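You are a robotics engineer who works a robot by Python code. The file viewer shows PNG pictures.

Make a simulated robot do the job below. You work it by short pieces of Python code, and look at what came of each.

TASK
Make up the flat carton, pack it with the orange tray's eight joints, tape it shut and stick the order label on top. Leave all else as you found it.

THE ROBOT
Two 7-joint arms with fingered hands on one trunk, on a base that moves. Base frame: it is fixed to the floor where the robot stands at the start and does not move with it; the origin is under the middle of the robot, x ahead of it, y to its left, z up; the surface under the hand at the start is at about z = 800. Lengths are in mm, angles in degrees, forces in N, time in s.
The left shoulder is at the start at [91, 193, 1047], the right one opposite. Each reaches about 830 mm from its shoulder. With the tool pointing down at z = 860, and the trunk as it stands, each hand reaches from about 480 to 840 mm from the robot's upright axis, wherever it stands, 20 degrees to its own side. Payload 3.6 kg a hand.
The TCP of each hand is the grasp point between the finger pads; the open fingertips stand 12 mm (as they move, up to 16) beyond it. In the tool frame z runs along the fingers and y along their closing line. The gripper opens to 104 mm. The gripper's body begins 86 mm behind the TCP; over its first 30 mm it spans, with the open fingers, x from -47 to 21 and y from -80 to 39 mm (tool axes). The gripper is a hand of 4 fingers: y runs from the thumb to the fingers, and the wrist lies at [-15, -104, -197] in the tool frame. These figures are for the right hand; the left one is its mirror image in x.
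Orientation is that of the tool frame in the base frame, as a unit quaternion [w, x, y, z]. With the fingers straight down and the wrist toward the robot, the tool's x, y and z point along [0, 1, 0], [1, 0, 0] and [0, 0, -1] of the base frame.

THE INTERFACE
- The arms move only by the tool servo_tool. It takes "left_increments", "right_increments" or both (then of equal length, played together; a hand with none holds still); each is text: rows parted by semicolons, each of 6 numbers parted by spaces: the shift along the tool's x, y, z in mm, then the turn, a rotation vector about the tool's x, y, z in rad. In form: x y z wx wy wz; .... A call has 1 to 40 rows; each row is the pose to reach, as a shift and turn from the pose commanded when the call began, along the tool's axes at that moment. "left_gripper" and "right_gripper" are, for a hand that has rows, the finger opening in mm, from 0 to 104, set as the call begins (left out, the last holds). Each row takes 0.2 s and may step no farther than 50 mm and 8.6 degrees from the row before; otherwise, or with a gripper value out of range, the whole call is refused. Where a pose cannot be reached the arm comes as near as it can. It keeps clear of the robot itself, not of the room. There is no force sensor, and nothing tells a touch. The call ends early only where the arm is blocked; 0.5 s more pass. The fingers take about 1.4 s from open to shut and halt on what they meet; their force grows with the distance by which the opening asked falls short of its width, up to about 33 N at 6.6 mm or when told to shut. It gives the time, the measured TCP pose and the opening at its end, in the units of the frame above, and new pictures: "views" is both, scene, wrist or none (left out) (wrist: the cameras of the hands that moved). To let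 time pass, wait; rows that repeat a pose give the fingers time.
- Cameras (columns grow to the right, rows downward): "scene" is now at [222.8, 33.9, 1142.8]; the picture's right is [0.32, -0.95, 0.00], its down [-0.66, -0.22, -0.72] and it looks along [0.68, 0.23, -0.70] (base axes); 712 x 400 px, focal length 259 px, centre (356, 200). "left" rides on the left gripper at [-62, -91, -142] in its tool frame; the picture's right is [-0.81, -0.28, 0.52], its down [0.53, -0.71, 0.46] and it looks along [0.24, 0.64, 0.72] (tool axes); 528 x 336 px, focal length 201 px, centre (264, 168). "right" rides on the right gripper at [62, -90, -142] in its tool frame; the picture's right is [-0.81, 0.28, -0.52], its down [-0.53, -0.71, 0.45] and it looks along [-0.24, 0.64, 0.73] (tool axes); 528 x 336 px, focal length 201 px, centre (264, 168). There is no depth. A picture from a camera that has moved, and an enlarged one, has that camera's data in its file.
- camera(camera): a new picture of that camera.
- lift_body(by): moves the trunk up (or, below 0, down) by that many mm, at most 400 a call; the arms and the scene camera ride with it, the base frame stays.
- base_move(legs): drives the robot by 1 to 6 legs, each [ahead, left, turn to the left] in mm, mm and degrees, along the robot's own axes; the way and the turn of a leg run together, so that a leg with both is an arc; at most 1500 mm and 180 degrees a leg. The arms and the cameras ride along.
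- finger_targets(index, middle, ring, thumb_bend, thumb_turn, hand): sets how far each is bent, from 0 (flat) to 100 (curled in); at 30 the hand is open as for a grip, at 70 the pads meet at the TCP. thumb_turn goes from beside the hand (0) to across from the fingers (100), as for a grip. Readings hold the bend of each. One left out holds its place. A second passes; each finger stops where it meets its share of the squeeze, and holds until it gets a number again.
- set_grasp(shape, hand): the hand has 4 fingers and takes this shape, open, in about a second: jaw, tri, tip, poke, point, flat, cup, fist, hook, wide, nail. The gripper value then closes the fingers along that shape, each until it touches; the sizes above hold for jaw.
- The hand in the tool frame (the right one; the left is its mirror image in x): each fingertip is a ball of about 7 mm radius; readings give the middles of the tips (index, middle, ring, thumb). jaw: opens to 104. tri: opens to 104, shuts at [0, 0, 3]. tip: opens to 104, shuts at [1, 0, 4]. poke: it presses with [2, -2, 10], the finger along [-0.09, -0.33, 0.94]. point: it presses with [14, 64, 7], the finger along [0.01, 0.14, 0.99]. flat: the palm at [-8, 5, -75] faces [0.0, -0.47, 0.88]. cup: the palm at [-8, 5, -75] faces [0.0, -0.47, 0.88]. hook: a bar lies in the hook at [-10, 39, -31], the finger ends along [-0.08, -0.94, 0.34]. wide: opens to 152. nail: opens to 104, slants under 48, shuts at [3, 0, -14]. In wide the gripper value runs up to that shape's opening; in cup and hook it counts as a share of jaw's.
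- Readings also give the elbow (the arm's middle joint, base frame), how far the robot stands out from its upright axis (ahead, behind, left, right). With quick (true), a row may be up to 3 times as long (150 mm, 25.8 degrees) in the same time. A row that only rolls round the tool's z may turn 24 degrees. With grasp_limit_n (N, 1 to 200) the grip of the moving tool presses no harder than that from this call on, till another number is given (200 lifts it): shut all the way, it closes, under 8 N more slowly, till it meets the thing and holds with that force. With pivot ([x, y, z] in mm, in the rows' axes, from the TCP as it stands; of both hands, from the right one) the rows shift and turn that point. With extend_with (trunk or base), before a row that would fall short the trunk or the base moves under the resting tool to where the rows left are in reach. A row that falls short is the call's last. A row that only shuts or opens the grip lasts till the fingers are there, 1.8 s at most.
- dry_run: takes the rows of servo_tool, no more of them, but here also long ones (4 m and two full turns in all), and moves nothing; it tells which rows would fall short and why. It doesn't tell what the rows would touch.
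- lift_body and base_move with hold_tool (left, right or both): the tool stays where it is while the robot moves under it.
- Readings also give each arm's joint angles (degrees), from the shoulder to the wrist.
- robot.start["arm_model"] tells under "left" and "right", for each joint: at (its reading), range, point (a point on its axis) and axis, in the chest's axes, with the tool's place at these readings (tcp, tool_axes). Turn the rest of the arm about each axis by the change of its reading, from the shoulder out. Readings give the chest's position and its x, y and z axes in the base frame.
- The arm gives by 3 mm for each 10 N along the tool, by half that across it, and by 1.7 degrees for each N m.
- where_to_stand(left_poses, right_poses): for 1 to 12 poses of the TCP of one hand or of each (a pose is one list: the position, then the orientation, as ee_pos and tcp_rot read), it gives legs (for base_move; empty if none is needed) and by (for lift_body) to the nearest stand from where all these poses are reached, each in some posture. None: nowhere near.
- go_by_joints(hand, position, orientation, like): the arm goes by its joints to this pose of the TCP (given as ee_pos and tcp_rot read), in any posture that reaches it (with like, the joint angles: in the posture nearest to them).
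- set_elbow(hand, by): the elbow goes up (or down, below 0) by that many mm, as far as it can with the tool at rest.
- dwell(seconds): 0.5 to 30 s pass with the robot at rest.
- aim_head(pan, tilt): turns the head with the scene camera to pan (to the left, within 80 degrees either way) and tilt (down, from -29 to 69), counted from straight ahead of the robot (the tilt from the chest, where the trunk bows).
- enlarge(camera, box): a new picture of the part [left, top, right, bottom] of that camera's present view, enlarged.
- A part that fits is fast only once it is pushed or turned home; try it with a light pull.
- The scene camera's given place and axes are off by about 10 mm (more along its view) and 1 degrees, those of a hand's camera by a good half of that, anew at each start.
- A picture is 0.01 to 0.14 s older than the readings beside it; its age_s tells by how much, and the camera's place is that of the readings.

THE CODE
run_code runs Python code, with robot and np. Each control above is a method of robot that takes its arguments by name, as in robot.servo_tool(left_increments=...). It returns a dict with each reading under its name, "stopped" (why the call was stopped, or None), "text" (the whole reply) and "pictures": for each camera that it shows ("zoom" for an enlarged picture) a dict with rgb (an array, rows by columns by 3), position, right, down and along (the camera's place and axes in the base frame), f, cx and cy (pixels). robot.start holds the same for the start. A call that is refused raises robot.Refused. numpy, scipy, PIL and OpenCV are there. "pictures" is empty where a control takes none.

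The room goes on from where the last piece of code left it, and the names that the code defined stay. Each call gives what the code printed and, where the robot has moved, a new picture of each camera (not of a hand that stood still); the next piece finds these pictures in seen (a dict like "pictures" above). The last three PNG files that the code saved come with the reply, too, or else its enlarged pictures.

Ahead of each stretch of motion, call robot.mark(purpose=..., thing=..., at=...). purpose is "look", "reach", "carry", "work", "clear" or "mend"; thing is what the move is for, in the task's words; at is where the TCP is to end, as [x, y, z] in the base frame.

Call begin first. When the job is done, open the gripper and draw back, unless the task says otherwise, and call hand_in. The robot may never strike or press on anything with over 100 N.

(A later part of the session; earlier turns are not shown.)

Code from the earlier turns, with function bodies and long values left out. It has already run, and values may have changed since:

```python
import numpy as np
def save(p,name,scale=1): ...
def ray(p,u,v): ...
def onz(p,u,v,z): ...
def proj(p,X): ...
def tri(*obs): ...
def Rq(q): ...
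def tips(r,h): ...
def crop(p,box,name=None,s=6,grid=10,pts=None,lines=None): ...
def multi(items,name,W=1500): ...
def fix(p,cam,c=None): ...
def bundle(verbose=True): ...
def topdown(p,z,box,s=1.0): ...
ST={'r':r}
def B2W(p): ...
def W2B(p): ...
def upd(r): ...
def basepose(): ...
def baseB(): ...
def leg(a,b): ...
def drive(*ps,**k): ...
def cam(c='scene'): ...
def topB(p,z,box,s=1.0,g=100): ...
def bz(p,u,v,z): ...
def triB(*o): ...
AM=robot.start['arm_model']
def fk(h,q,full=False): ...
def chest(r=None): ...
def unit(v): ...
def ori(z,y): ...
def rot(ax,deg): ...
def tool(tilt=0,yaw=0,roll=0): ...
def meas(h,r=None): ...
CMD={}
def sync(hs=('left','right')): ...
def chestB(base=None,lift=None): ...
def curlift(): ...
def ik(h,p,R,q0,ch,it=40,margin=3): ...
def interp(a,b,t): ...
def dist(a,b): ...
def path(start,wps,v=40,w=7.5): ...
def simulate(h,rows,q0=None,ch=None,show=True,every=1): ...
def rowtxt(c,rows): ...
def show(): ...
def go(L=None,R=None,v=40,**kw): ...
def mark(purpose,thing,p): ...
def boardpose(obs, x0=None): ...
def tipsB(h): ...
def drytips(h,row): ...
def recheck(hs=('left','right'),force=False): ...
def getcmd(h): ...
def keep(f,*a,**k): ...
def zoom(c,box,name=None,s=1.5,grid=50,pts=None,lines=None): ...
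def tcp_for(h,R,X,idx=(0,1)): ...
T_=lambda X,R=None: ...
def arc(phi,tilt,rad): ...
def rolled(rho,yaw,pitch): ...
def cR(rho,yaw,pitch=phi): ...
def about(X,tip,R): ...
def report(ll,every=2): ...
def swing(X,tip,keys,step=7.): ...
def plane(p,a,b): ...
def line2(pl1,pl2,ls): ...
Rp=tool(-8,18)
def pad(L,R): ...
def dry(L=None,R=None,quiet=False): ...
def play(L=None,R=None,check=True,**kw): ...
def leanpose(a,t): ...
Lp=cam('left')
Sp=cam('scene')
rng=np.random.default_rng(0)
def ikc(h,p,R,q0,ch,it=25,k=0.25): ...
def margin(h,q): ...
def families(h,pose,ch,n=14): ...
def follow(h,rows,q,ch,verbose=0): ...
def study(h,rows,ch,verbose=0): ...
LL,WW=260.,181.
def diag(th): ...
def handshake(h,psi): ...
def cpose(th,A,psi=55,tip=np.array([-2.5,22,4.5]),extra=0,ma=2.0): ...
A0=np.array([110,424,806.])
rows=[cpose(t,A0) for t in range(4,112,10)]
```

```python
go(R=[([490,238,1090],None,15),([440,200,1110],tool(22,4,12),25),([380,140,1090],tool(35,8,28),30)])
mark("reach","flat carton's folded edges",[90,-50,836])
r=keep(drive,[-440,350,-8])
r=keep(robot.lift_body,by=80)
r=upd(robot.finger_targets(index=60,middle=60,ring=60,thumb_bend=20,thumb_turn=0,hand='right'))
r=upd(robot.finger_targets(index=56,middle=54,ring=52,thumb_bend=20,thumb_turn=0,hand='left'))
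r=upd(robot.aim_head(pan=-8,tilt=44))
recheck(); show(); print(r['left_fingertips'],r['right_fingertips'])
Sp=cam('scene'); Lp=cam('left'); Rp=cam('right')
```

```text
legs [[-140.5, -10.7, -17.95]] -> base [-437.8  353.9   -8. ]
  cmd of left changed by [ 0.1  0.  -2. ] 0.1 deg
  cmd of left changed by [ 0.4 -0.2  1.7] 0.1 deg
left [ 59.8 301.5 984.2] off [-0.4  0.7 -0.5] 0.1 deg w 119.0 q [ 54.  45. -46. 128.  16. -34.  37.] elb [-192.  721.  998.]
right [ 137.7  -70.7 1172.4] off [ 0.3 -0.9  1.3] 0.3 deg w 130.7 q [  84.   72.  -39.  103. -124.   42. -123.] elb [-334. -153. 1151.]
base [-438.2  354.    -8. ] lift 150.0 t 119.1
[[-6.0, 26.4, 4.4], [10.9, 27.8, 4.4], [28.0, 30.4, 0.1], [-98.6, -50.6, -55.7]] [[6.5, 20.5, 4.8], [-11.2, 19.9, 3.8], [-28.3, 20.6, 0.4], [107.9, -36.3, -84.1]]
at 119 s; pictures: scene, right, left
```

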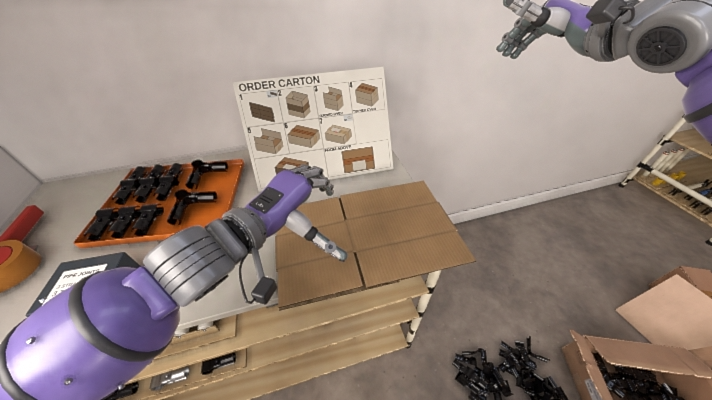

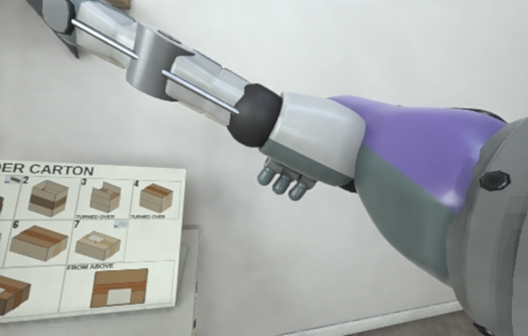

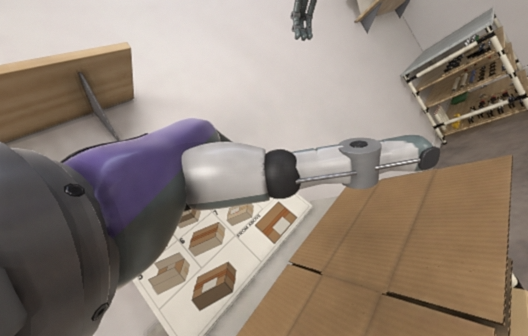

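```python
print('FL',bz(Sp,279,307,806),'FR',bz(Sp,475,261.5,816),'BR',bz(Sp,424,181,818))
tipL=np.array([2.5,27,4.4]); tipR=np.array([-2.4,20.2,4.3])
RA=tool(35,-78); RC=handshake('right',55)
ll=path(CMD['left'],[about([90,400,930],tipL,tool(38,-62)),about([112,460,835],tipL,RA)],30)
rr=path(CMD['right'],[about([120,-80,980],tipR,rot([1,0,0],-15)@handshake('right',40)),about([93,-65,818],tipR,RC)],35)
o=simulate('left',ll,every=5);o=simulate('right',rr,every=5)
play(L=ll,R=rr); show()
Sp=cam('scene'); Lp=cam('left'); Rp=cam('right')
```

```text
FL [-21.7 421.2 806. ] FR [-48.6  -6.4 816. ] BR [230.4 -22.8 818. ]
0 [ 63. 325. 971.] err 0 0 q [ 55.  52. -48. 126.  22. -26.  35.] elb [-198.  747. 1019.] wr [ -57.  496. 1050.]
5 [ 84. 436. 893.] err 0 0 q [ 105.   66. -115.  101.   30.   24.   39.] elb [-165.  784. 1152.] wr [ 15. 627. 987.]
8 [104. 484. 823.] err 0 0 q [ 102.   53. -124.   70.   21.   52.   46.] elb [-122.  739. 1126.] wr [ 78. 681. 925.]
0 [ 133.  -69. 1144.] err 0 0 q [  76.   75.  -38.  105. -127.   33. -113.] elb [-352. -155. 1146.] wr [ -77. -102. 1216.]
5 [ 109.  -67. 1006.] err 0 0 q [  30.   60.  -11.   99. -160.    4.  -72.] elb [-398. -119. 1034.] wr [-109. -117. 1017.]
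10 [ 80. -59. 852.] err 0 0 q [  41.   52.  -38.   64. -160.  -37.  -58.] elb [-360.  -91.  998.] wr [-124. -151.  841.]
11 [ 74. -57. 820.] err 0 0 q [  47.   48.  -47.   51. -160.  -48.  -54.] elb [-334.  -77.  988.] wr [-125. -158.  806.]
left [102.9 483.  825.4] off [-1.6 -0.6  2.3] 0.3 deg w 133.3 q [  98.   55. -116.   72.   15.   50.   50.] elb [-131.  746. 1116.]
right [ 71.7 -57.2 822.2] off [-2.3 -0.3  1.8] 0.2 deg w 130.6 q [  52.   51.  -61.   52. -146.  -50.  -61.] elb [-325.  -88. 1005.]
base [-438.2  354.    -8. ] lift 150.0 t 122.6
at 123 s; pictures: scene, right, left
```

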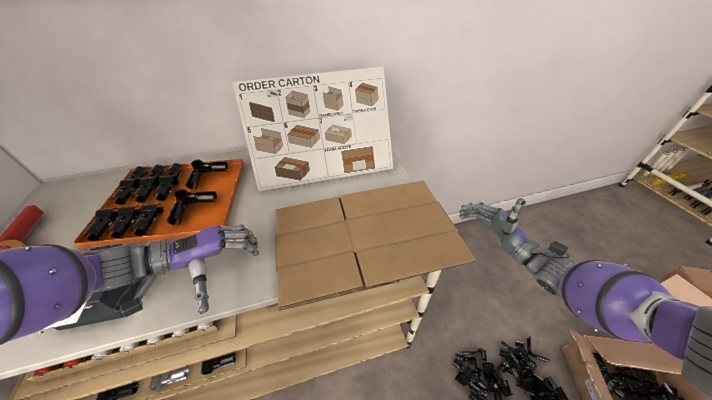

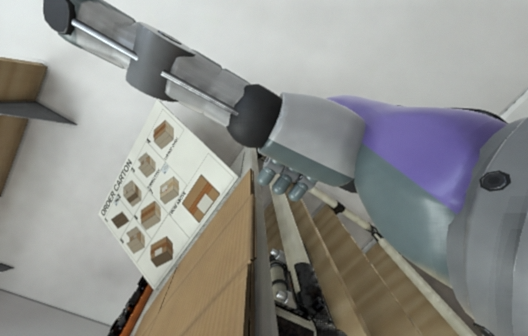

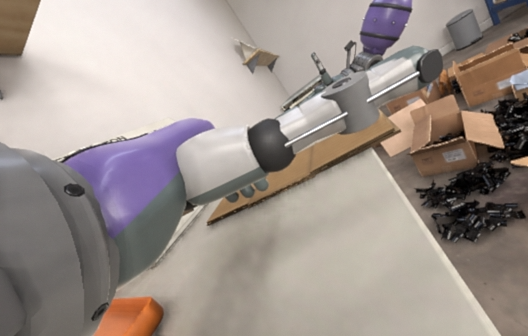

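```python
Zs=zoom('scene',[230,170,520,325],'a.png',2,50)
Zr=zoom('right',[200,150,330,290],None); Zl=zoom('left',[195,110,405,240],None)
multi([(Zr,(100,0,400,336),2.5,25),(Zl,(0,0,528,336),1.7,50)],'b.png',1700)
```

```text
at 123 s; pictures: a.png, b.png
```

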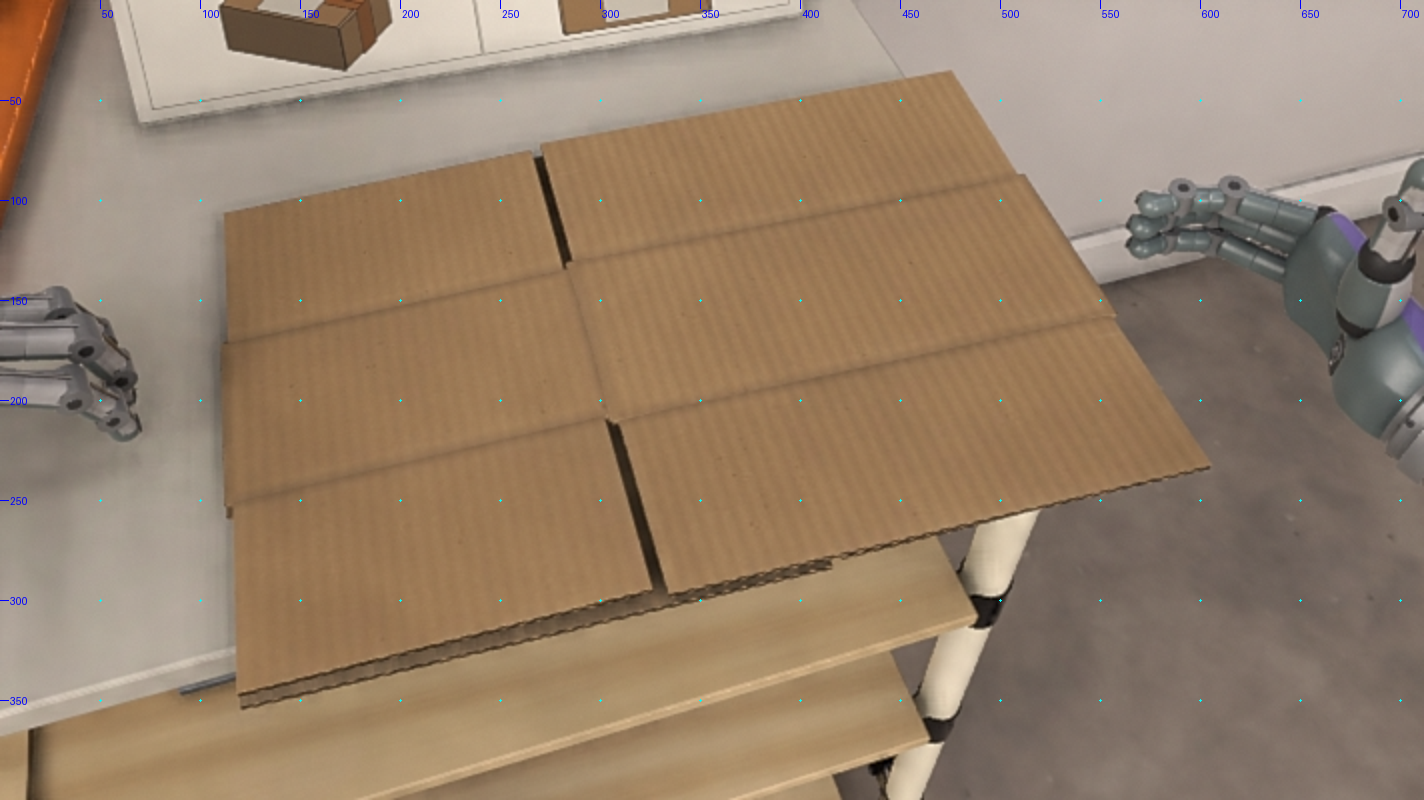

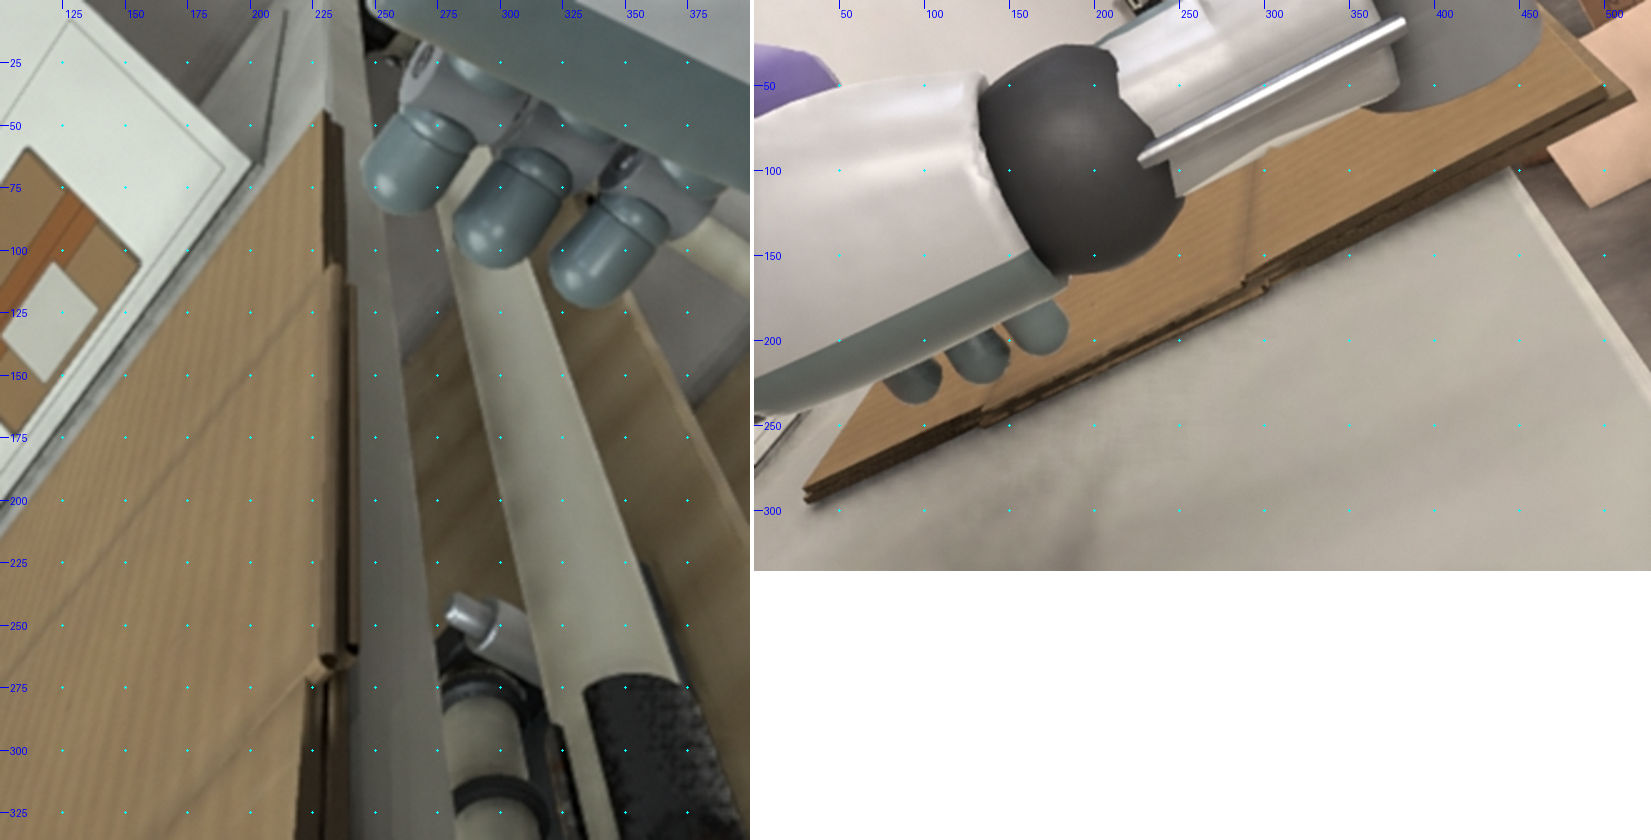

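```python
print('C front top',triB((Zs,558,158),(Zr,228,262)))
print('C rear top',triB((Zs,512.5,87),(Zr,231,106)))
print('C flap rear',triB((Zs,475.5,35.5),(Zr,229,45)))
print('C bottom from Zr', [bz(Zr,243,263,z) for z in (806,809,812)])
print('A front top',triB((Zs,111.5,252),(Zl,289,165)))
print('A rear top',triB((Zs,110.5,172),(Zl,131,242)))
print('A rear flap',triB((Zs,111.5,106.5),(Zl,29,286)))
print('A front flap bottom',triB((Zs,120.5,354),(Zl,516,56)))
print('D slot',bz(Zs,416,285,801),'B',bz(Zs,304,209,816),bz(Zs,284,133,816))
```

```text
C front top (array([ 42.8, -19.7, 811. ]), [0.0, 0.0])
C rear top (array([144.9, -24.6, 812.2]), [0.8, 0.8])
C flap rear (array([236.5, -24.9, 813. ]), [1.0, 1.0])
C bottom from Zr [array([ 44. , -21.1, 806. ]), array([ 38.9, -25. , 809. ]), array([ 33.8, -29. , 812. ])]
A front top (array([ 66.6, 422. , 806. ]), [1.6, 1.6])
A rear top (array([161. , 416.8, 806.2]), [0.7, 0.7])
A rear flap (array([248.9, 408.4, 809.5]), [2.0, 2.0])
A front flap bottom (array([-26.2, 422.2, 801.7]), [0.1, 0.1])
D slot [-39.1 168.3 801. ] B [ 55.5 243.  816. ] [152.1 237.3 816. ]
at 123 s; pictures: none, as the robot has not moved
```

```python
AT=np.array([114,427.5,809.]); CY=-2.6
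def cpose(th,extra=-3,ma=3.5,al=None,psi=55):
    Dg,a=diag(th); a=a+ma if al is None else al
    Rr_=rot([0,0,1],CY)@rot([1,0,0],-a); R=Rr_@handshake('right',psi)
    X=AT+Rr_@np.array([0,-(Dg+14+extra),0])
    return X-R@tipR,R
ll=path(CMD['left'],[about([114,438,812],tipL,RA)+(12,),about(AT+[0,0,0],tipL,RA)+(5,)])
rr=path(CMD['right'],[cpose(3,12,al=-0.1)+(12,)]); rr+=[rr[-1]]*(len(ll)-len(rr)-1)
rr+=path(rr[-1],[cpose(3,-2,al=-0.1)+(4,)])
test=rr+[cpose(t) for t in range(6,112,8)]
o=simulate('right',test,every=3); dry(R=test)
mark("reach","flat carton's folded edges",rr[-1][0])
play(L=ll,R=rr); show(); print(tipsB('left'),tipsB('right'),ST['r']['left_fingertips'],ST['r']['right_fingertips'])
Zr=zoom('right',[200,150,330,290],None); Zl=zoom('left',[195,110,405,240],None)
multi([(Zr,(100,0,400,336),2,25),(Zl,(0,0,528,336),1.5,50)],'b.png',1700)
```

```text
0 [ 74. -48. 817.] err 0 0 q [  51.   51.  -60.   53. -145.  -48.  -63.] elb [-328.  -84. 1000.] wr [-126. -147.  802.]
3 [ 74. -30. 811.] err 0 0 q [  48.   50.  -57.   58. -141.  -45.  -69.] elb [-337.  -81.  993.] wr [-129. -123.  796.]
6 [ 75. -23. 811.] err 0 0 q [  47.   50.  -57.   59. -141.  -44.  -70.] elb [-339.  -80.  992.] wr [-129. -116.  795.]
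9 [ 75. -12. 857.] err 0 0 q [  43.   58.  -50.   77. -135.  -32.  -82.] elb [-365. -107. 1019.] wr [-129. -105.  853.]
12 [ 76.  16. 928.] err 0 0 q [  33.   63.  -31.   98. -123.  -12. -103.] elb [-396. -121. 1039.] wr [-127.  -77.  941.]
15 [ 79.  70. 981.] err 0 0 q [  25.   43.   -5.  115. -132.   21. -117.] elb [-407.  -61.  962.] wr [-124.  -19. 1011.]
18 [  82.  141. 1008.] err 0 0 q [  31.   31.   -7.  126. -153.   41. -115.] elb [-372.   -9.  924.] wr [-121.   58. 1052.]
21 [  85.  217. 1003.] err 0 0 q [  31.  -19.    5.  129. -161.   63. -164.] elb [-335.  242.  898.] wr [-117.  140. 1060.]
22 [ 86. 241. 995.] err 2 2 q [  29.  -20.    2.  127. -161.   59. -167.] elb [-345.  249.  898.] wr [-115.  157. 1048.]
right hand would fall short: row 23 (row 23: the arm would meet the robot's body; short by 12.0 mm and 1.0 degrees; another posture of the arm reaches the last pose; with extend_with the robot looks for a place from which the rows are in reach)
left [108.  451.9 796.6] off [ 1.6  0.8 -0.5] 0.2 deg w 133.3 q [  94.   49. -114.   67.   17.   49.   48.] elb [-117.  727. 1097.]
right [ 75.  -18.3 810.9] off [ 0.2 -2.3  0.3] 0.2 deg w 130.6 q [  47.   49.  -57.   60. -140.  -43.  -71.] elb [-339.  -81.  993.]
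base [-438.2  353.9   -8. ] lift 150.0 t 124.9
[[107.1 427.  808.1]
 [123.9 429.4 808.9]
 [140.6 433.2 813.9]
 [-14.  506.2 845. ]] [[ 94.2 -27.  817.3]
 [ 93.1 -27.4 799.6]
 [ 91.5 -30.5 782.5]
 [ -4.7 -63.  919. ]] [[-6.0, 26.4, 4.4], [10.9, 27.8, 4.4], [28.0, 30.4, 0.1], [-108.3, -36.5, -84.4]] [[6.5, 20.5, 4.8], [-11.2, 19.9, 3.8], [-28.3, 20.6, 0.4], [107.9, -36.3, -84.1]]
at 125 s; pictures: scene, right, left, b.png
```

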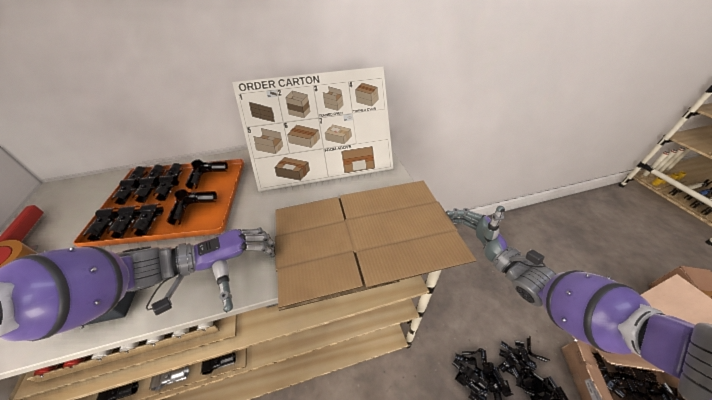

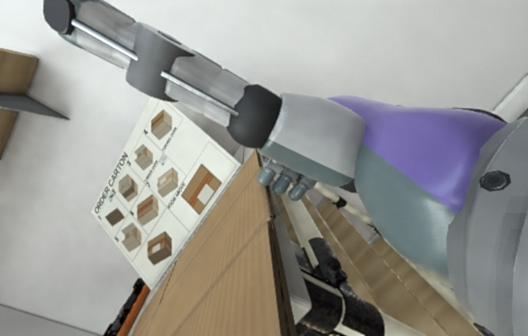

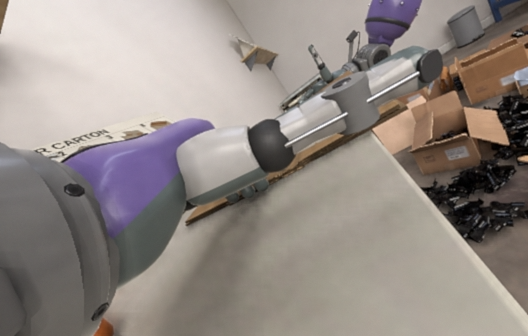

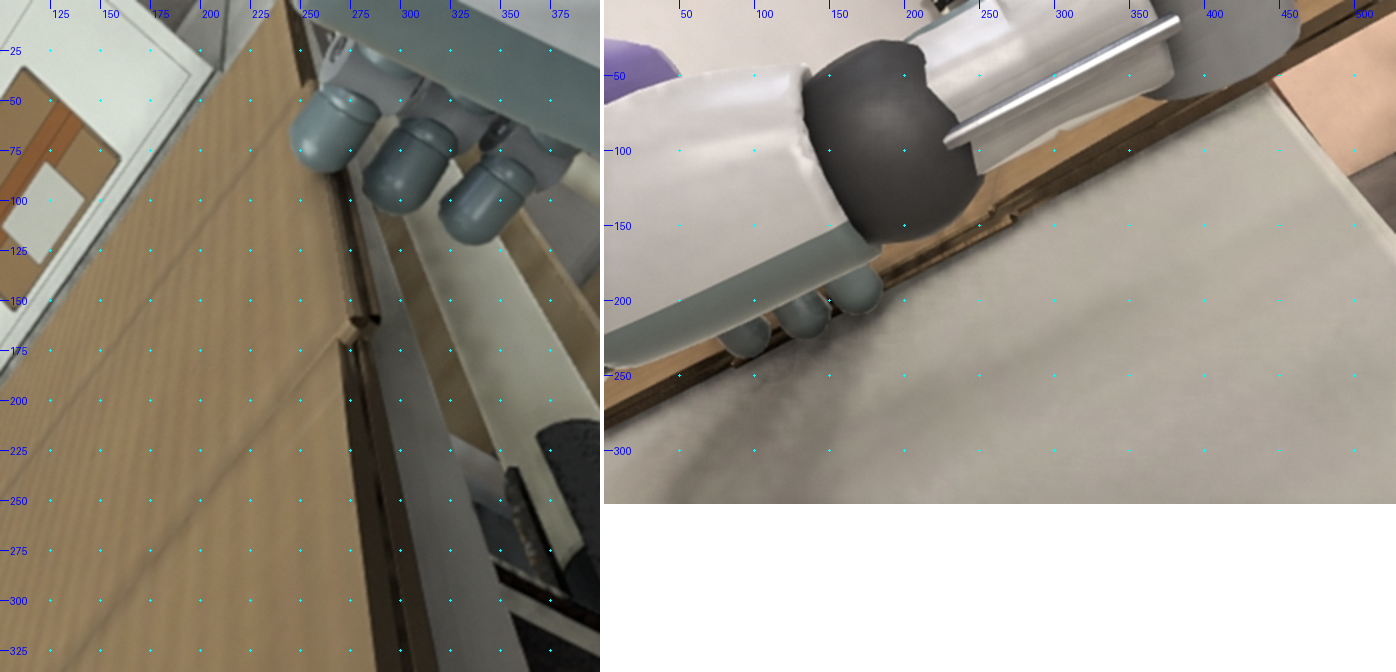

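```python
rr=[cpose(3,-5,al=0.2),cpose(3,-6,al=1),cpose(3,-6,al=2.5),cpose(4,-6,al=4.2),cpose(6,-6,al=6),cpose(10,-5.5,al=8),cpose(14,-5,al=10),cpose(19,-4.5,ma=4),cpose(24,-4,ma=4),cpose(29,-4,ma=4)]
mark("work","flat carton (open it)",cpose(105)[0])
play(R=rr); show(); print(tipsB('left'),tipsB('right'))
```

```text
left [107.4 452.3 796.5] off [ 1.   1.2 -0.6] 0.2 deg w 131.5 q [  94.   50. -114.   67.   17.   49.   48.] elb [-117.  727. 1097.]
right [ 75.6  16.1 929.4] off [-0.7 -0.3  0.8] 0.2 deg w 128.8 q [  32.   63.  -31.   99. -124.  -11. -103.] elb [-396. -122. 1043.]
base [-438.2  353.9   -8. ] lift 150.0 t 127.4
[[104.6 429.  808.6]
 [123.3 429.8 808.8]
 [140.  433.6 813.8]
 [-14.6 506.6 844.9]] [[  91.3   10.2  939.7]
 [  95.9    4.8  923.2]
 [  91.8   -3.5  905.3]
 [  -2.8    3.2 1046.5]]
at 127 s; pictures: scene, right
```

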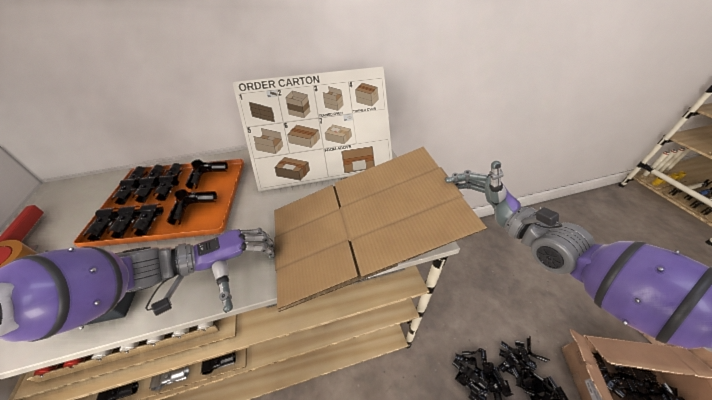

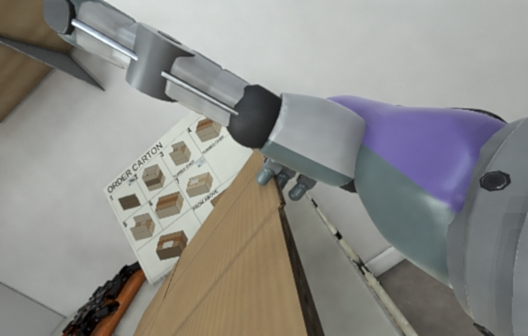

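```python
print(ST['r']['right_fingertips'],ST['r']['left_fingertips'])
Zr=zoom('right',[220,135,350,240],None); Zl=zoom('left',[195,110,405,240],None); Zs=zoom('scene',[230,130,530,320],'a.png',2,50,tips(ST['r'],'right'))
multi([(Zr,(0,0,528,336),1.6,50,tips(ST['r'],'right')),(Zl,(0,0,528,336),1.5,50)],'b.png',1700)
```

```text
[[8.5, 17.5, 2.8], [-8.8, 21.8, 5.2], [-28.3, 20.6, 0.4], [107.9, -36.3, -84.1]] [[-7.6, 25.2, 2.8], [10.9, 27.8, 4.4], [28.0, 30.4, 0.1], [-108.3, -36.5, -84.4]]
at 128 s; pictures: a.png, b.png
```

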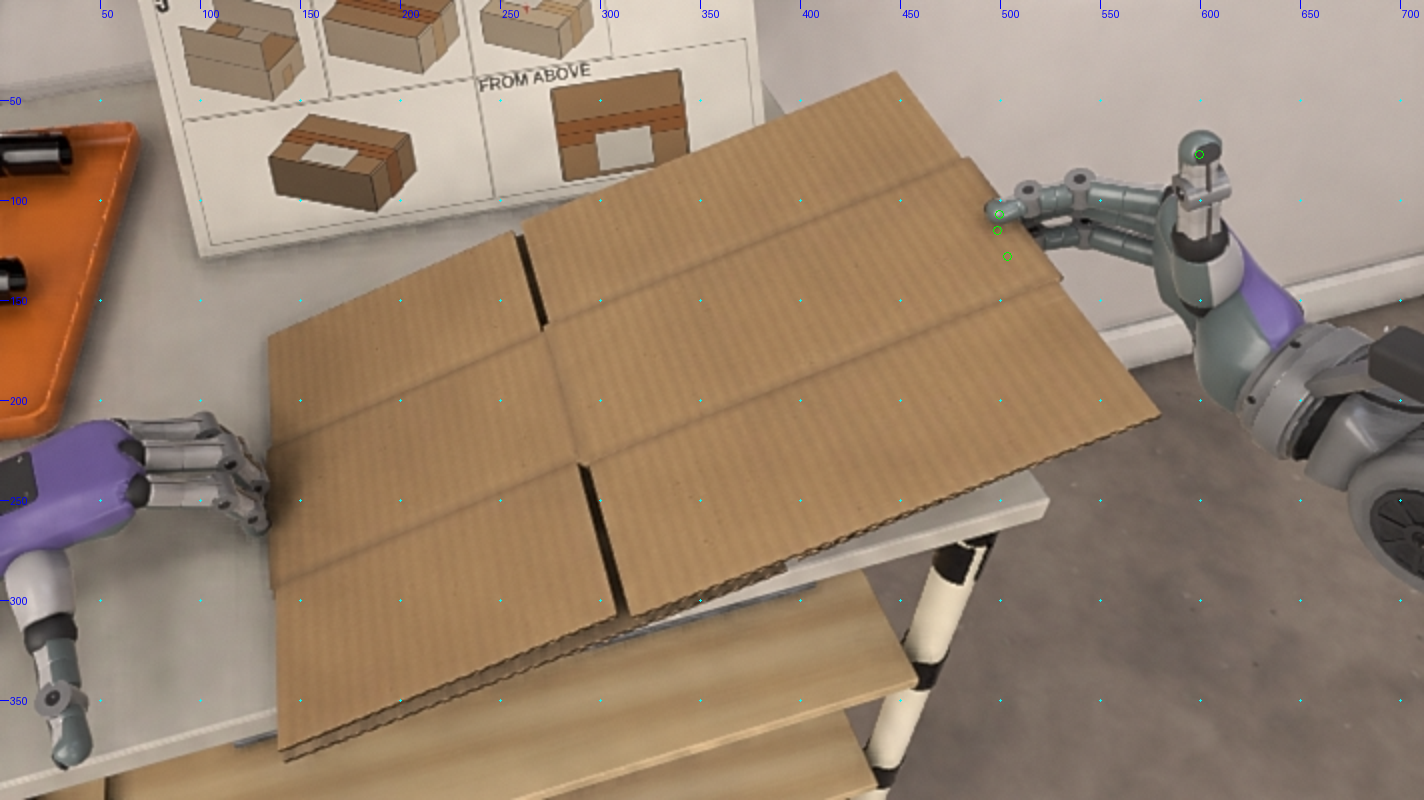

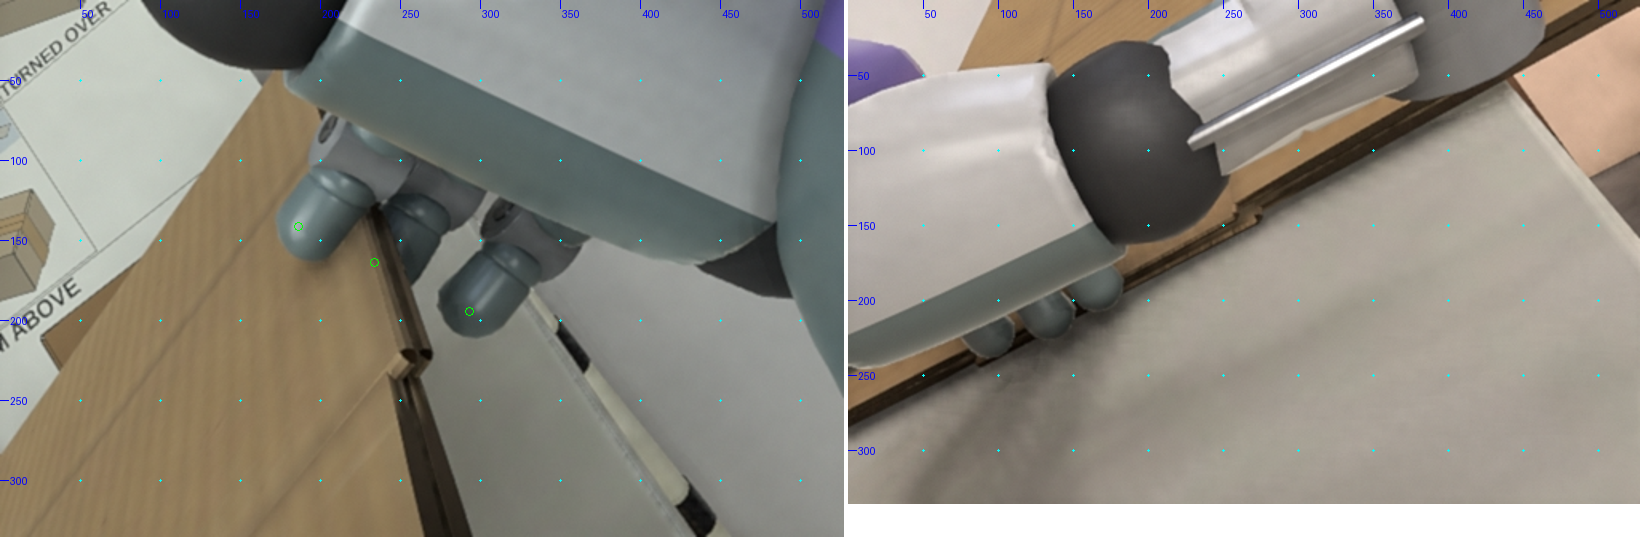

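```python
mark("mend","flat carton (open it)",[100,-20,800])
rr=[cpose(26,-4,ma=2),cpose(22,-6,al=8),cpose(22,-6,al=5),cpose(22,-6,al=2.5),cpose(20,-6,al=0.8),cpose(15,-6,al=0.2),cpose(3,-2,al=0),cpose(3,12,al=0),cpose(3,35,al=0)]
def grille(al,lean=25,slant=5):
    f=rot([1,0,0],slant)@np.array([np.sin(np.radians(lean)),0,-np.cos(np.radians(lean))])
    return rot([0,0,1],CY)@rot([1,0,0],-al)@ori(f,[0,-1,0])
cR_=np.array([-6,45-7.,-8])
def gpose(Dg,al,slant=5,lean=25):
    R=grille(al,lean,slant); X=AT+rot([0,0,1],CY)@rot([1,0,0],-al)@np.array([0,-(Dg+7),0])
    return X-R@cR_,R
print(grille(0)[:,2])
r2=path(rr[-1],[about([95,-90,850],cR_,rot([0,1,0],20)@handshake('right',35)),about([95,-75,850],cR_,grille(0,50,15)),gpose(441+25,1.5)],30)
test=r2+path(r2[-1],[gpose(441,0)])+[gpose(441,a) for a in range(4,43,5)]+[gpose(d,42,5+(441-d)/20) for d in range(420,260,-30)]
ch=chestB(); o=follow('right',rr+test,np.array(ST['r']['right_joint angles']),ch,4); dry(R=rr+test)
```

```text
[ 0.4  0.1 -0.9]
   0 [ 76.   8. 906.] err 0 0 q [  38.   63.  -40.   93. -125.  -19.  -98.] elb [-385. -121. 1040.] wr [-127.  -86.  913.]
   4 [ 75.  -6. 817.] err 0 0 q [  49.   52.  -62.   65. -132.  -42.  -78.] elb [-339.  -89. 1002.] wr [-128.  -98.  804.]
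   8 [ 73. -53. 811.] err 0 0 q [  56.   52.  -72.   52. -132.  -51.  -69.] elb [-319.  -88. 1008.] wr [-130. -145.  796.]
   12 [ 83. -54. 861.] err 0 0 q [  49.   69.  -57.   95.  -46.  -21. -152.] elb [-373. -135. 1072.] wr [-131.  -82.  923.]
   16 [ 98. -40. 855.] err 0 0 q [ 109.   59. -126.  106.    1.  -60. -167.] elb [-259. -124. 1153.] wr [-87.  18. 968.]
   20 [102. -14. 827.] err 6 5 q [ 124.   35. -144.   99.   38.  -66. -169.] elb [-159.  -46. 1204.] wr [-27.  87. 983.]
   24 [103.  23. 871.] err 13 9 q [ 129.   24. -144.  102.   52.  -78. -169.] elb [-129.    3. 1235.] wr [ -17.  157. 1017.]
   28 [ 105.   68. 1006.] err 126 21 q [ 157.   -6. -144.  108.   83.  -75. -169.] elb [-149.  170. 1377.] wr [ -35.  315. 1153.]
   32 [ 109.  161. 1048.] err 49 17 q [ 151.  -19. -144.  100.   87.  -99. -169.] elb [-135.  234. 1336.] wr [ -46.  376. 1100.]
   36 [111. 252. 970.] err 26 15 q [ 139.  -20. -142.   92.   83.  -97. -169.] elb [-112.  237. 1280.] wr [ -39.  402. 1054.]
right hand would fall short: row 22, 23, 24, 25, 26, 27, 28, 29, 30, 31, 32, 33, 34, 35, 36, 37 (row 22: joint 3, 7 at its end (1 is at the shoulder); short by 12.0 mm and 8.0 degrees; another posture of the arm reaches the last pose; with extend_with the robot looks for a place from which the rows are in reach)
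at 128 s; pictures: scene
```

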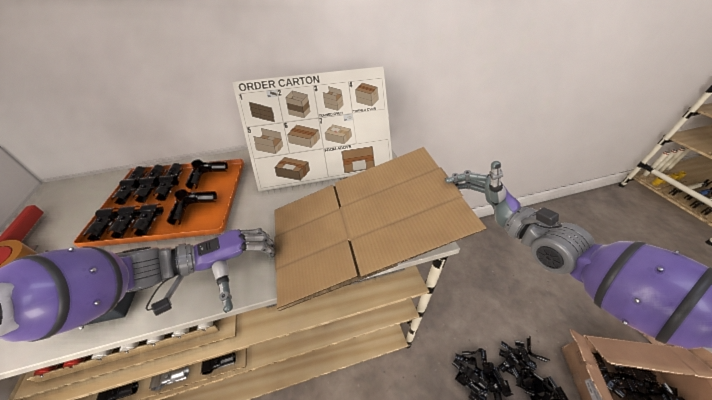

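```python
def squeeze(lean,slant0=5,slant1=14):
    return [gpose(441,a,slant0,lean) for a in range(0,43,7)]+[gpose(d,42,slant0+(441-d)/170*(slant1-slant0),lean) for d in range(420,260,-30)]
for lean in (25,50):
    print(lean); study('right',squeeze(lean),ch)
```

```text
25
right start [ 46.   3.  -6.  92. -27. -88.  93.] end [  61.  -20.  -40.   78.  -69. -112.   89.] maxerr 5 2 margin (np.float64(3.0), 2)
right start [ 46.  -5.   2.  92. 145.  83. -94.] end [ 61. -20. -40.  78. 111. 112. -91.] maxerr 5 2 margin (np.float64(3.0), 2)
right start [  94.   42.  -96.   92. -147.   85.  -25.] end [ 128.  -15. -131.   76. -106.  110.  -15.] maxerr 0 0 margin (np.float64(4.89767325007017), 6)
50
right start [ 32.   7.  -9.  99. -35. -64. 116.] end [ 48. -11. -46.  92. -76. -94. 101.] maxerr 0 0 margin (np.float64(11.840060439321302), 2)
right start [ 34.  13. -15.  99. 148.  68. -57.] end [ 47. -12. -45.  92. 103.  93. -79.] maxerr 0 0 margin (np.float64(11.364189616650407), 2)
right start [ 110.   35. -136.   99. -161.   79.   24.] end [ 128.  -14. -138.   92. -124.  112.    6.] maxerr 0 0 margin (np.float64(2.54193076607028), 6)
at 128 s; pictures: none, as the robot has not moved
```

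```python
for lean in (55,62,68):
  for ma in (32,42):
    r2=path(rr[-1],[about([95,-80,860],cR_,rot([0,1,0],-5)@handshake('right',5)),gpose(441+25,1.5,5,lean)],30)
    sq=[gpose(441,a,5,lean) for a in np.linspace(0,ma,6)]+[gpose(d,ma+(42-ma)*(441-d)/170,5+(441-d)/20,lean) for d in range(420,260,-30)]
    print(lean,ma); dry(R=rr+r2+sq)
```

```text
55 32
every row is in reach
55 42
every row is in reach
62 32
every row is in reach
62 42
every row is in reach
68 32
right hand would fall short: row 28, 29, 30, 31, 32 (row 28: joint 3, 6 at its end (1 is at the shoulder); short by 22.0 mm and 1.0 degrees; another posture of the arm reaches the last pose; with extend_with the robot looks for a place from which the rows are in reach)
68 42
right hand would fall short: row 26, 27, 28, 29, 30, 31, 32 (row 26: joint 3, 6 at its end (1 is at the shoulder); short by 50.0 mm and 7.0 degrees; another posture of the arm reaches the last pose; with extend_with the robot looks for a place from which the rows are in reach)
at 128 s; pictures: scene
```

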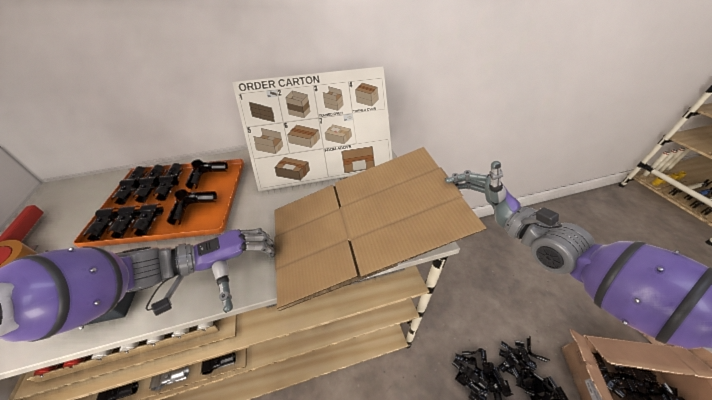

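```python
Ft=unit([0,0.88,0.47]); Nt=unit([0,-0.47,0.88])
def flatR(h,F,N):
    N=unit(N); F=unit(np.array(F,float)-N*(np.array(F,float)@N))
    return ori(0.47*F+0.88*N,0.88*F-0.47*N)
cF=np.array([-11,82,-24.5])
def fpose(Dg,al,slant=5,lean=50):
    R0=rot([1,0,0],slant)@flatR('right',[np.sin(np.radians(lean)),0,-np.cos(np.radians(lean))],[0,1,0])
    Rr_=rot([0,0,1],CY)@rot([1,0,0],-al); R=Rr_@R0
    return AT+Rr_@np.array([0,-(Dg+7),0])-R@cF,R
rr=[cpose(26,-4,ma=2),cpose(22,-6,al=8),cpose(22,-6,al=5),cpose(22,-6,al=2.5),cpose(20,-6,al=0.8),cpose(15,-6,al=0.2),cpose(3,-2,al=0),cpose(3,12,al=0),cpose(3,40,al=0)]
for lean in (40,50,58):
    r2=path(rr[-1],[fpose(441+30,1,5,lean)],30)
    sq=[fpose(441,a,5,lean) for a in np.linspace(0,35,6)]+[fpose(d,35+7*(441-d)/170,5,lean) for d in range(420,250,-30)]
    print(lean); dry(R=rr+r2+sq)
o=simulate('right',rr+r2+sq,every=4)
```

```text
40
right hand would fall short: row 18, 19, 20, 21, 22, 23, 24, 25, 26, 27, 28 (row 18: joint 3, 5 at its end (1 is at the shoulder); short by 36.0 mm and 5.0 degrees; another posture of the arm reaches the last pose; with extend_with the robot looks for a place from which the rows are in reach)
50
every row is in reach
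58
every row is in reach
0 [ 76.   8. 906.] err 0 0 q [  37.   63.  -39.   93. -126.  -19.  -97.] elb [-386. -120. 1038.] wr [-127.  -86.  913.]
4 [ 75.  -6. 817.] err 0 0 q [  46.   51.  -56.   65. -137.  -40.  -76.] elb [-345.  -85.  995.] wr [-128.  -98.  804.]
8 [ 73. -58. 811.] err 0 0 q [  51.   50.  -61.   51. -142.  -49.  -64.] elb [-326.  -82.  998.] wr [-130. -150.  796.]
12 [ 54.  -4. 853.] err 0 0 q [  63.   70.  -75.   87. -148.  -18.  -42.] elb [-356. -140. 1090.] wr [-128. -120.  913.]
16 [ 52.  61. 949.] err 0 0 q [ 107.   79. -107.  116. -144.   14.  -39.] elb [-357. -157. 1169.] wr [-118.  -41. 1053.]
20 [  56.  157. 1064.] err 0 0 q [ 129.   64. -102.  133. -133.   60.  -41.] elb [-279. -134. 1222.] wr [-112.  101. 1201.]
24 [  61.  271. 1008.] err 0 0 q [ 121.   38. -104.  130. -146.   77.  -23.] elb [-164.  -51. 1208.] wr [-106.  227. 1150.]
25 [ 62. 297. 991.] err 0 0 q [ 119.   31. -105.  127. -147.   80.  -21.] elb [-142.  -23. 1199.] wr [-105.  256. 1135.]
at 128 s; pictures: scene
```

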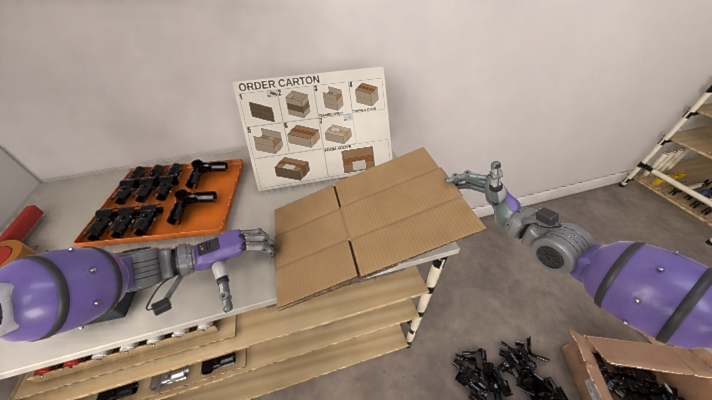

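```python
play(R=rr)
r=upd(robot.finger_targets(index=0,middle=0,ring=0,hand='right'))
mark("reach","flat carton's right fold",fpose(441,0,5,55)[0])
play(R=path(CMD['right'],[fpose(441+25,1,5,55)],30)); show(); print(ST['r']['right_fingertips']); print(tipsB('right'))
Zs=zoom('scene',[230,170,560,325],'a.png',2,50,tips(ST['r'],'right'))
Zr=zoom('right',[150,40,400,260],'b.png',2,50,tips(ST['r'],'right'))
```

```text
left [107.2 451.6 795.2] off [ 0.7  0.5 -1.9] 0.2 deg w 133.6 q [  94.   49. -114.   67.   17.   49.   48.] elb [-117.  727. 1097.]
right [ 51.7  12.2 864.9] off [ 0.  -1.8 -0.3] 0.2 deg w 159.1 q [  84.   73.  -97.   92. -162.  -12.  -17.] elb [-342. -145. 1127.]
base [-438.2  354.    -8. ] lift 150.0 t 132.7
[[11.0, 95.4, -24.2], [-12.9, 108.1, -21.6], [-32.1, 98.5, -24.4], [108.5, -36.1, -84.2]]
[[114.4 -54.8 827.6]
 [110.7 -56.4 800.7]
 [ 91.8 -52.7 790.8]
 [ 52.3 -54.  990.5]]
at 133 s; pictures: scene, right, a.png, b.png
```

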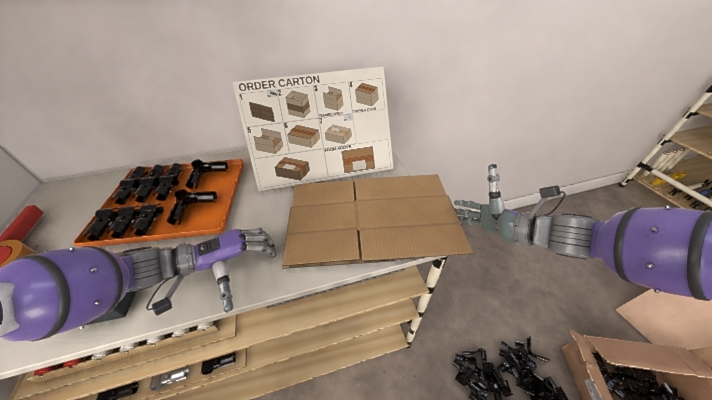

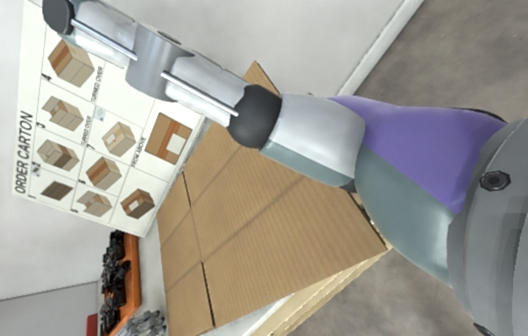

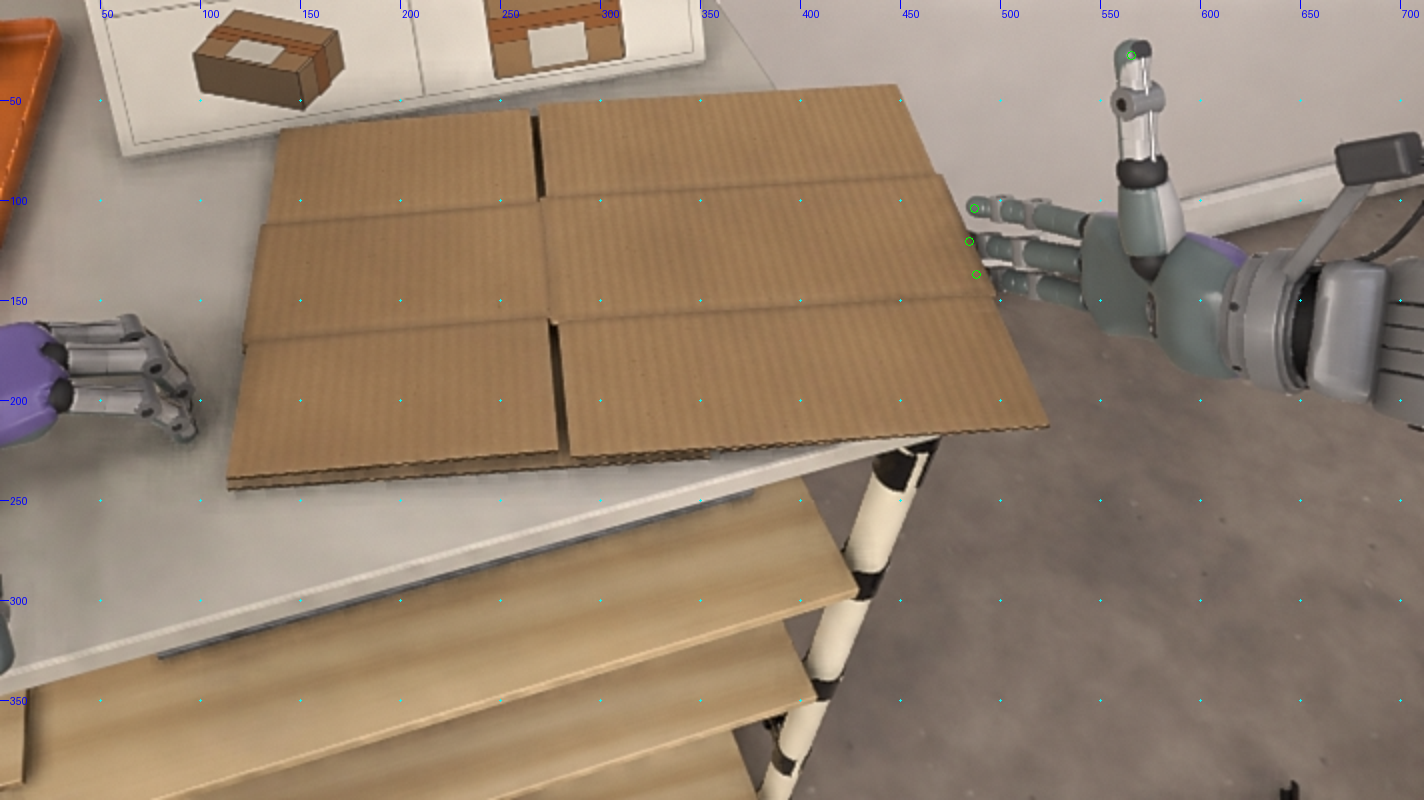

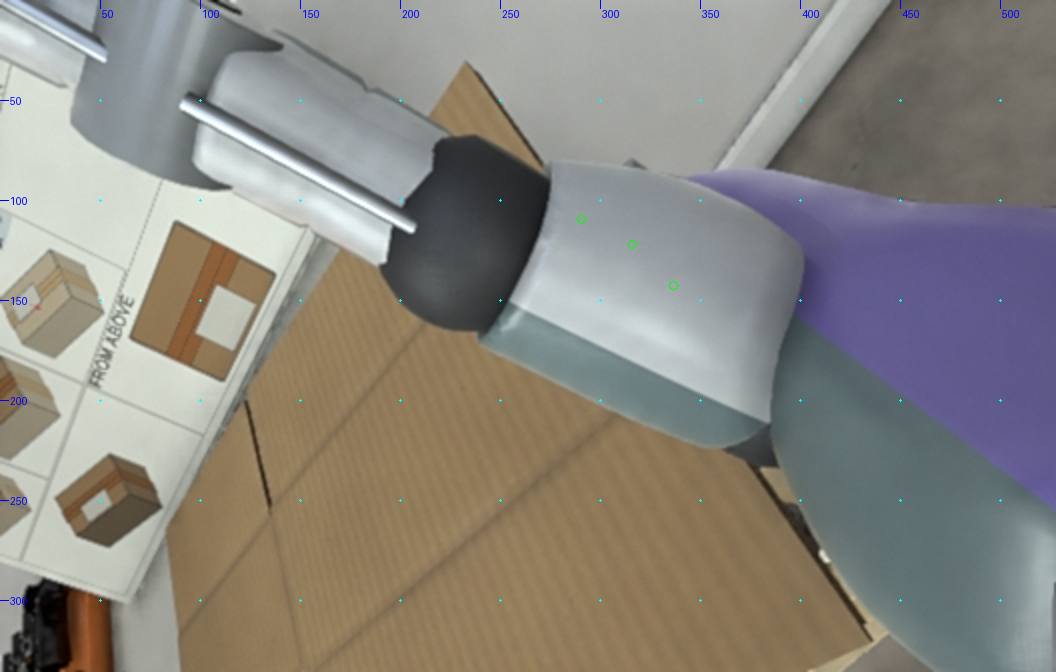

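```python
for n,(u,v,z) in dict(Af=(122,171,809),Ar=(130.5,112.5,809),Cf=(498,147,812),Cr=(470.5,87.5,812),RL=(140.5,65,809),RR=(448,42,812),FL=(114,238,809)).items(): print(n,bz(Zs,u,v,z))
print(triB((Zs,448,42),(Zr,232,31)),triB((Zs,524,213),(Zr,437,320)))
```

```text
Af [157.4 388.5 809. ]
Ar [249.2 369.1 809. ]
Cf [ 60.6 -40.5 812. ]
Cr [159.8 -62.4 812. ]
RL [337.7 345.9 809. ]
RR [252.3 -80.7 812. ]
FL [ 70.8 405.  809. ]
(array([248.5, -77.8, 814.7]), [0.8, 0.8]) (array([-27.7, -17.2, 811. ]), [0.8, 0.8])
at 133 s; pictures: none, as the robot has not moved
```

```python
AT=np.array([204.6,386.3,809.]); CY=-12.2; cF=np.array([-12,74.5,-31.6])
RA=tool(36,-90)
sq=[fpose(441,a,5,55) for a in np.linspace(0,30,6)]+[fpose(d,30+12*(441-d)/170,5,55) for d in range(420,250,-30)]
rr=path(CMD['right'],[fpose(441+14,0,5,55)+(12,)])
dry(R=rr+sq)
ll=path(CMD['left'],[about([150,420,822],tipL,tool(36,-84))+(22,),about([206,398,815],tipL,RA)+(20,),about(AT,tipL,RA)+(5,)])
rr+=[rr[-1]]*(len(ll)-len(rr))+path(rr[-1],[fpose(441-1,0,5,55)+(5,)])
play(L=ll,R=rr); show(); print(tipsB('left'),tipsB('right'),ST['r']['left_fingertips'],ST['r']['right_fingertips'])
Zs=zoom('scene',[230,160,560,315],'a.png',2,50,tips(ST['r'],'right'))
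```

```text
every row is in reach
left hand would fall short: row 4, 5, 6, 7, 8, 9, 10, 11, 12 (row 4: the arm is stretched; short by 6.0 mm and 1.0 degrees; the last pose is in reach with the trunk moved by -200.0 mm; with extend_with the robot looks for a place from which the rows are in reach)
Traceback (most recent call last):
  File "code81", line 9, in <module>
    play(L=ll,R=rr); show(); print(tipsB('left'),tipsB('right'),ST['r']['left_fingertips'],ST['r']['right_fingertips'])
    ~~~~^^^^^^^^^^^
  File "code61", line 15, in play
    if check and not dry(L,R,True): raise Exception('dry run failed; nothing moved')
                                    ^^^^^^^^^^^^^^^^^^^^^^^^^^^^^^^^^^^^^^^^^^^^^^^^
Exception: dry run failed; nothing moved
at 133 s; pictures: scene
```

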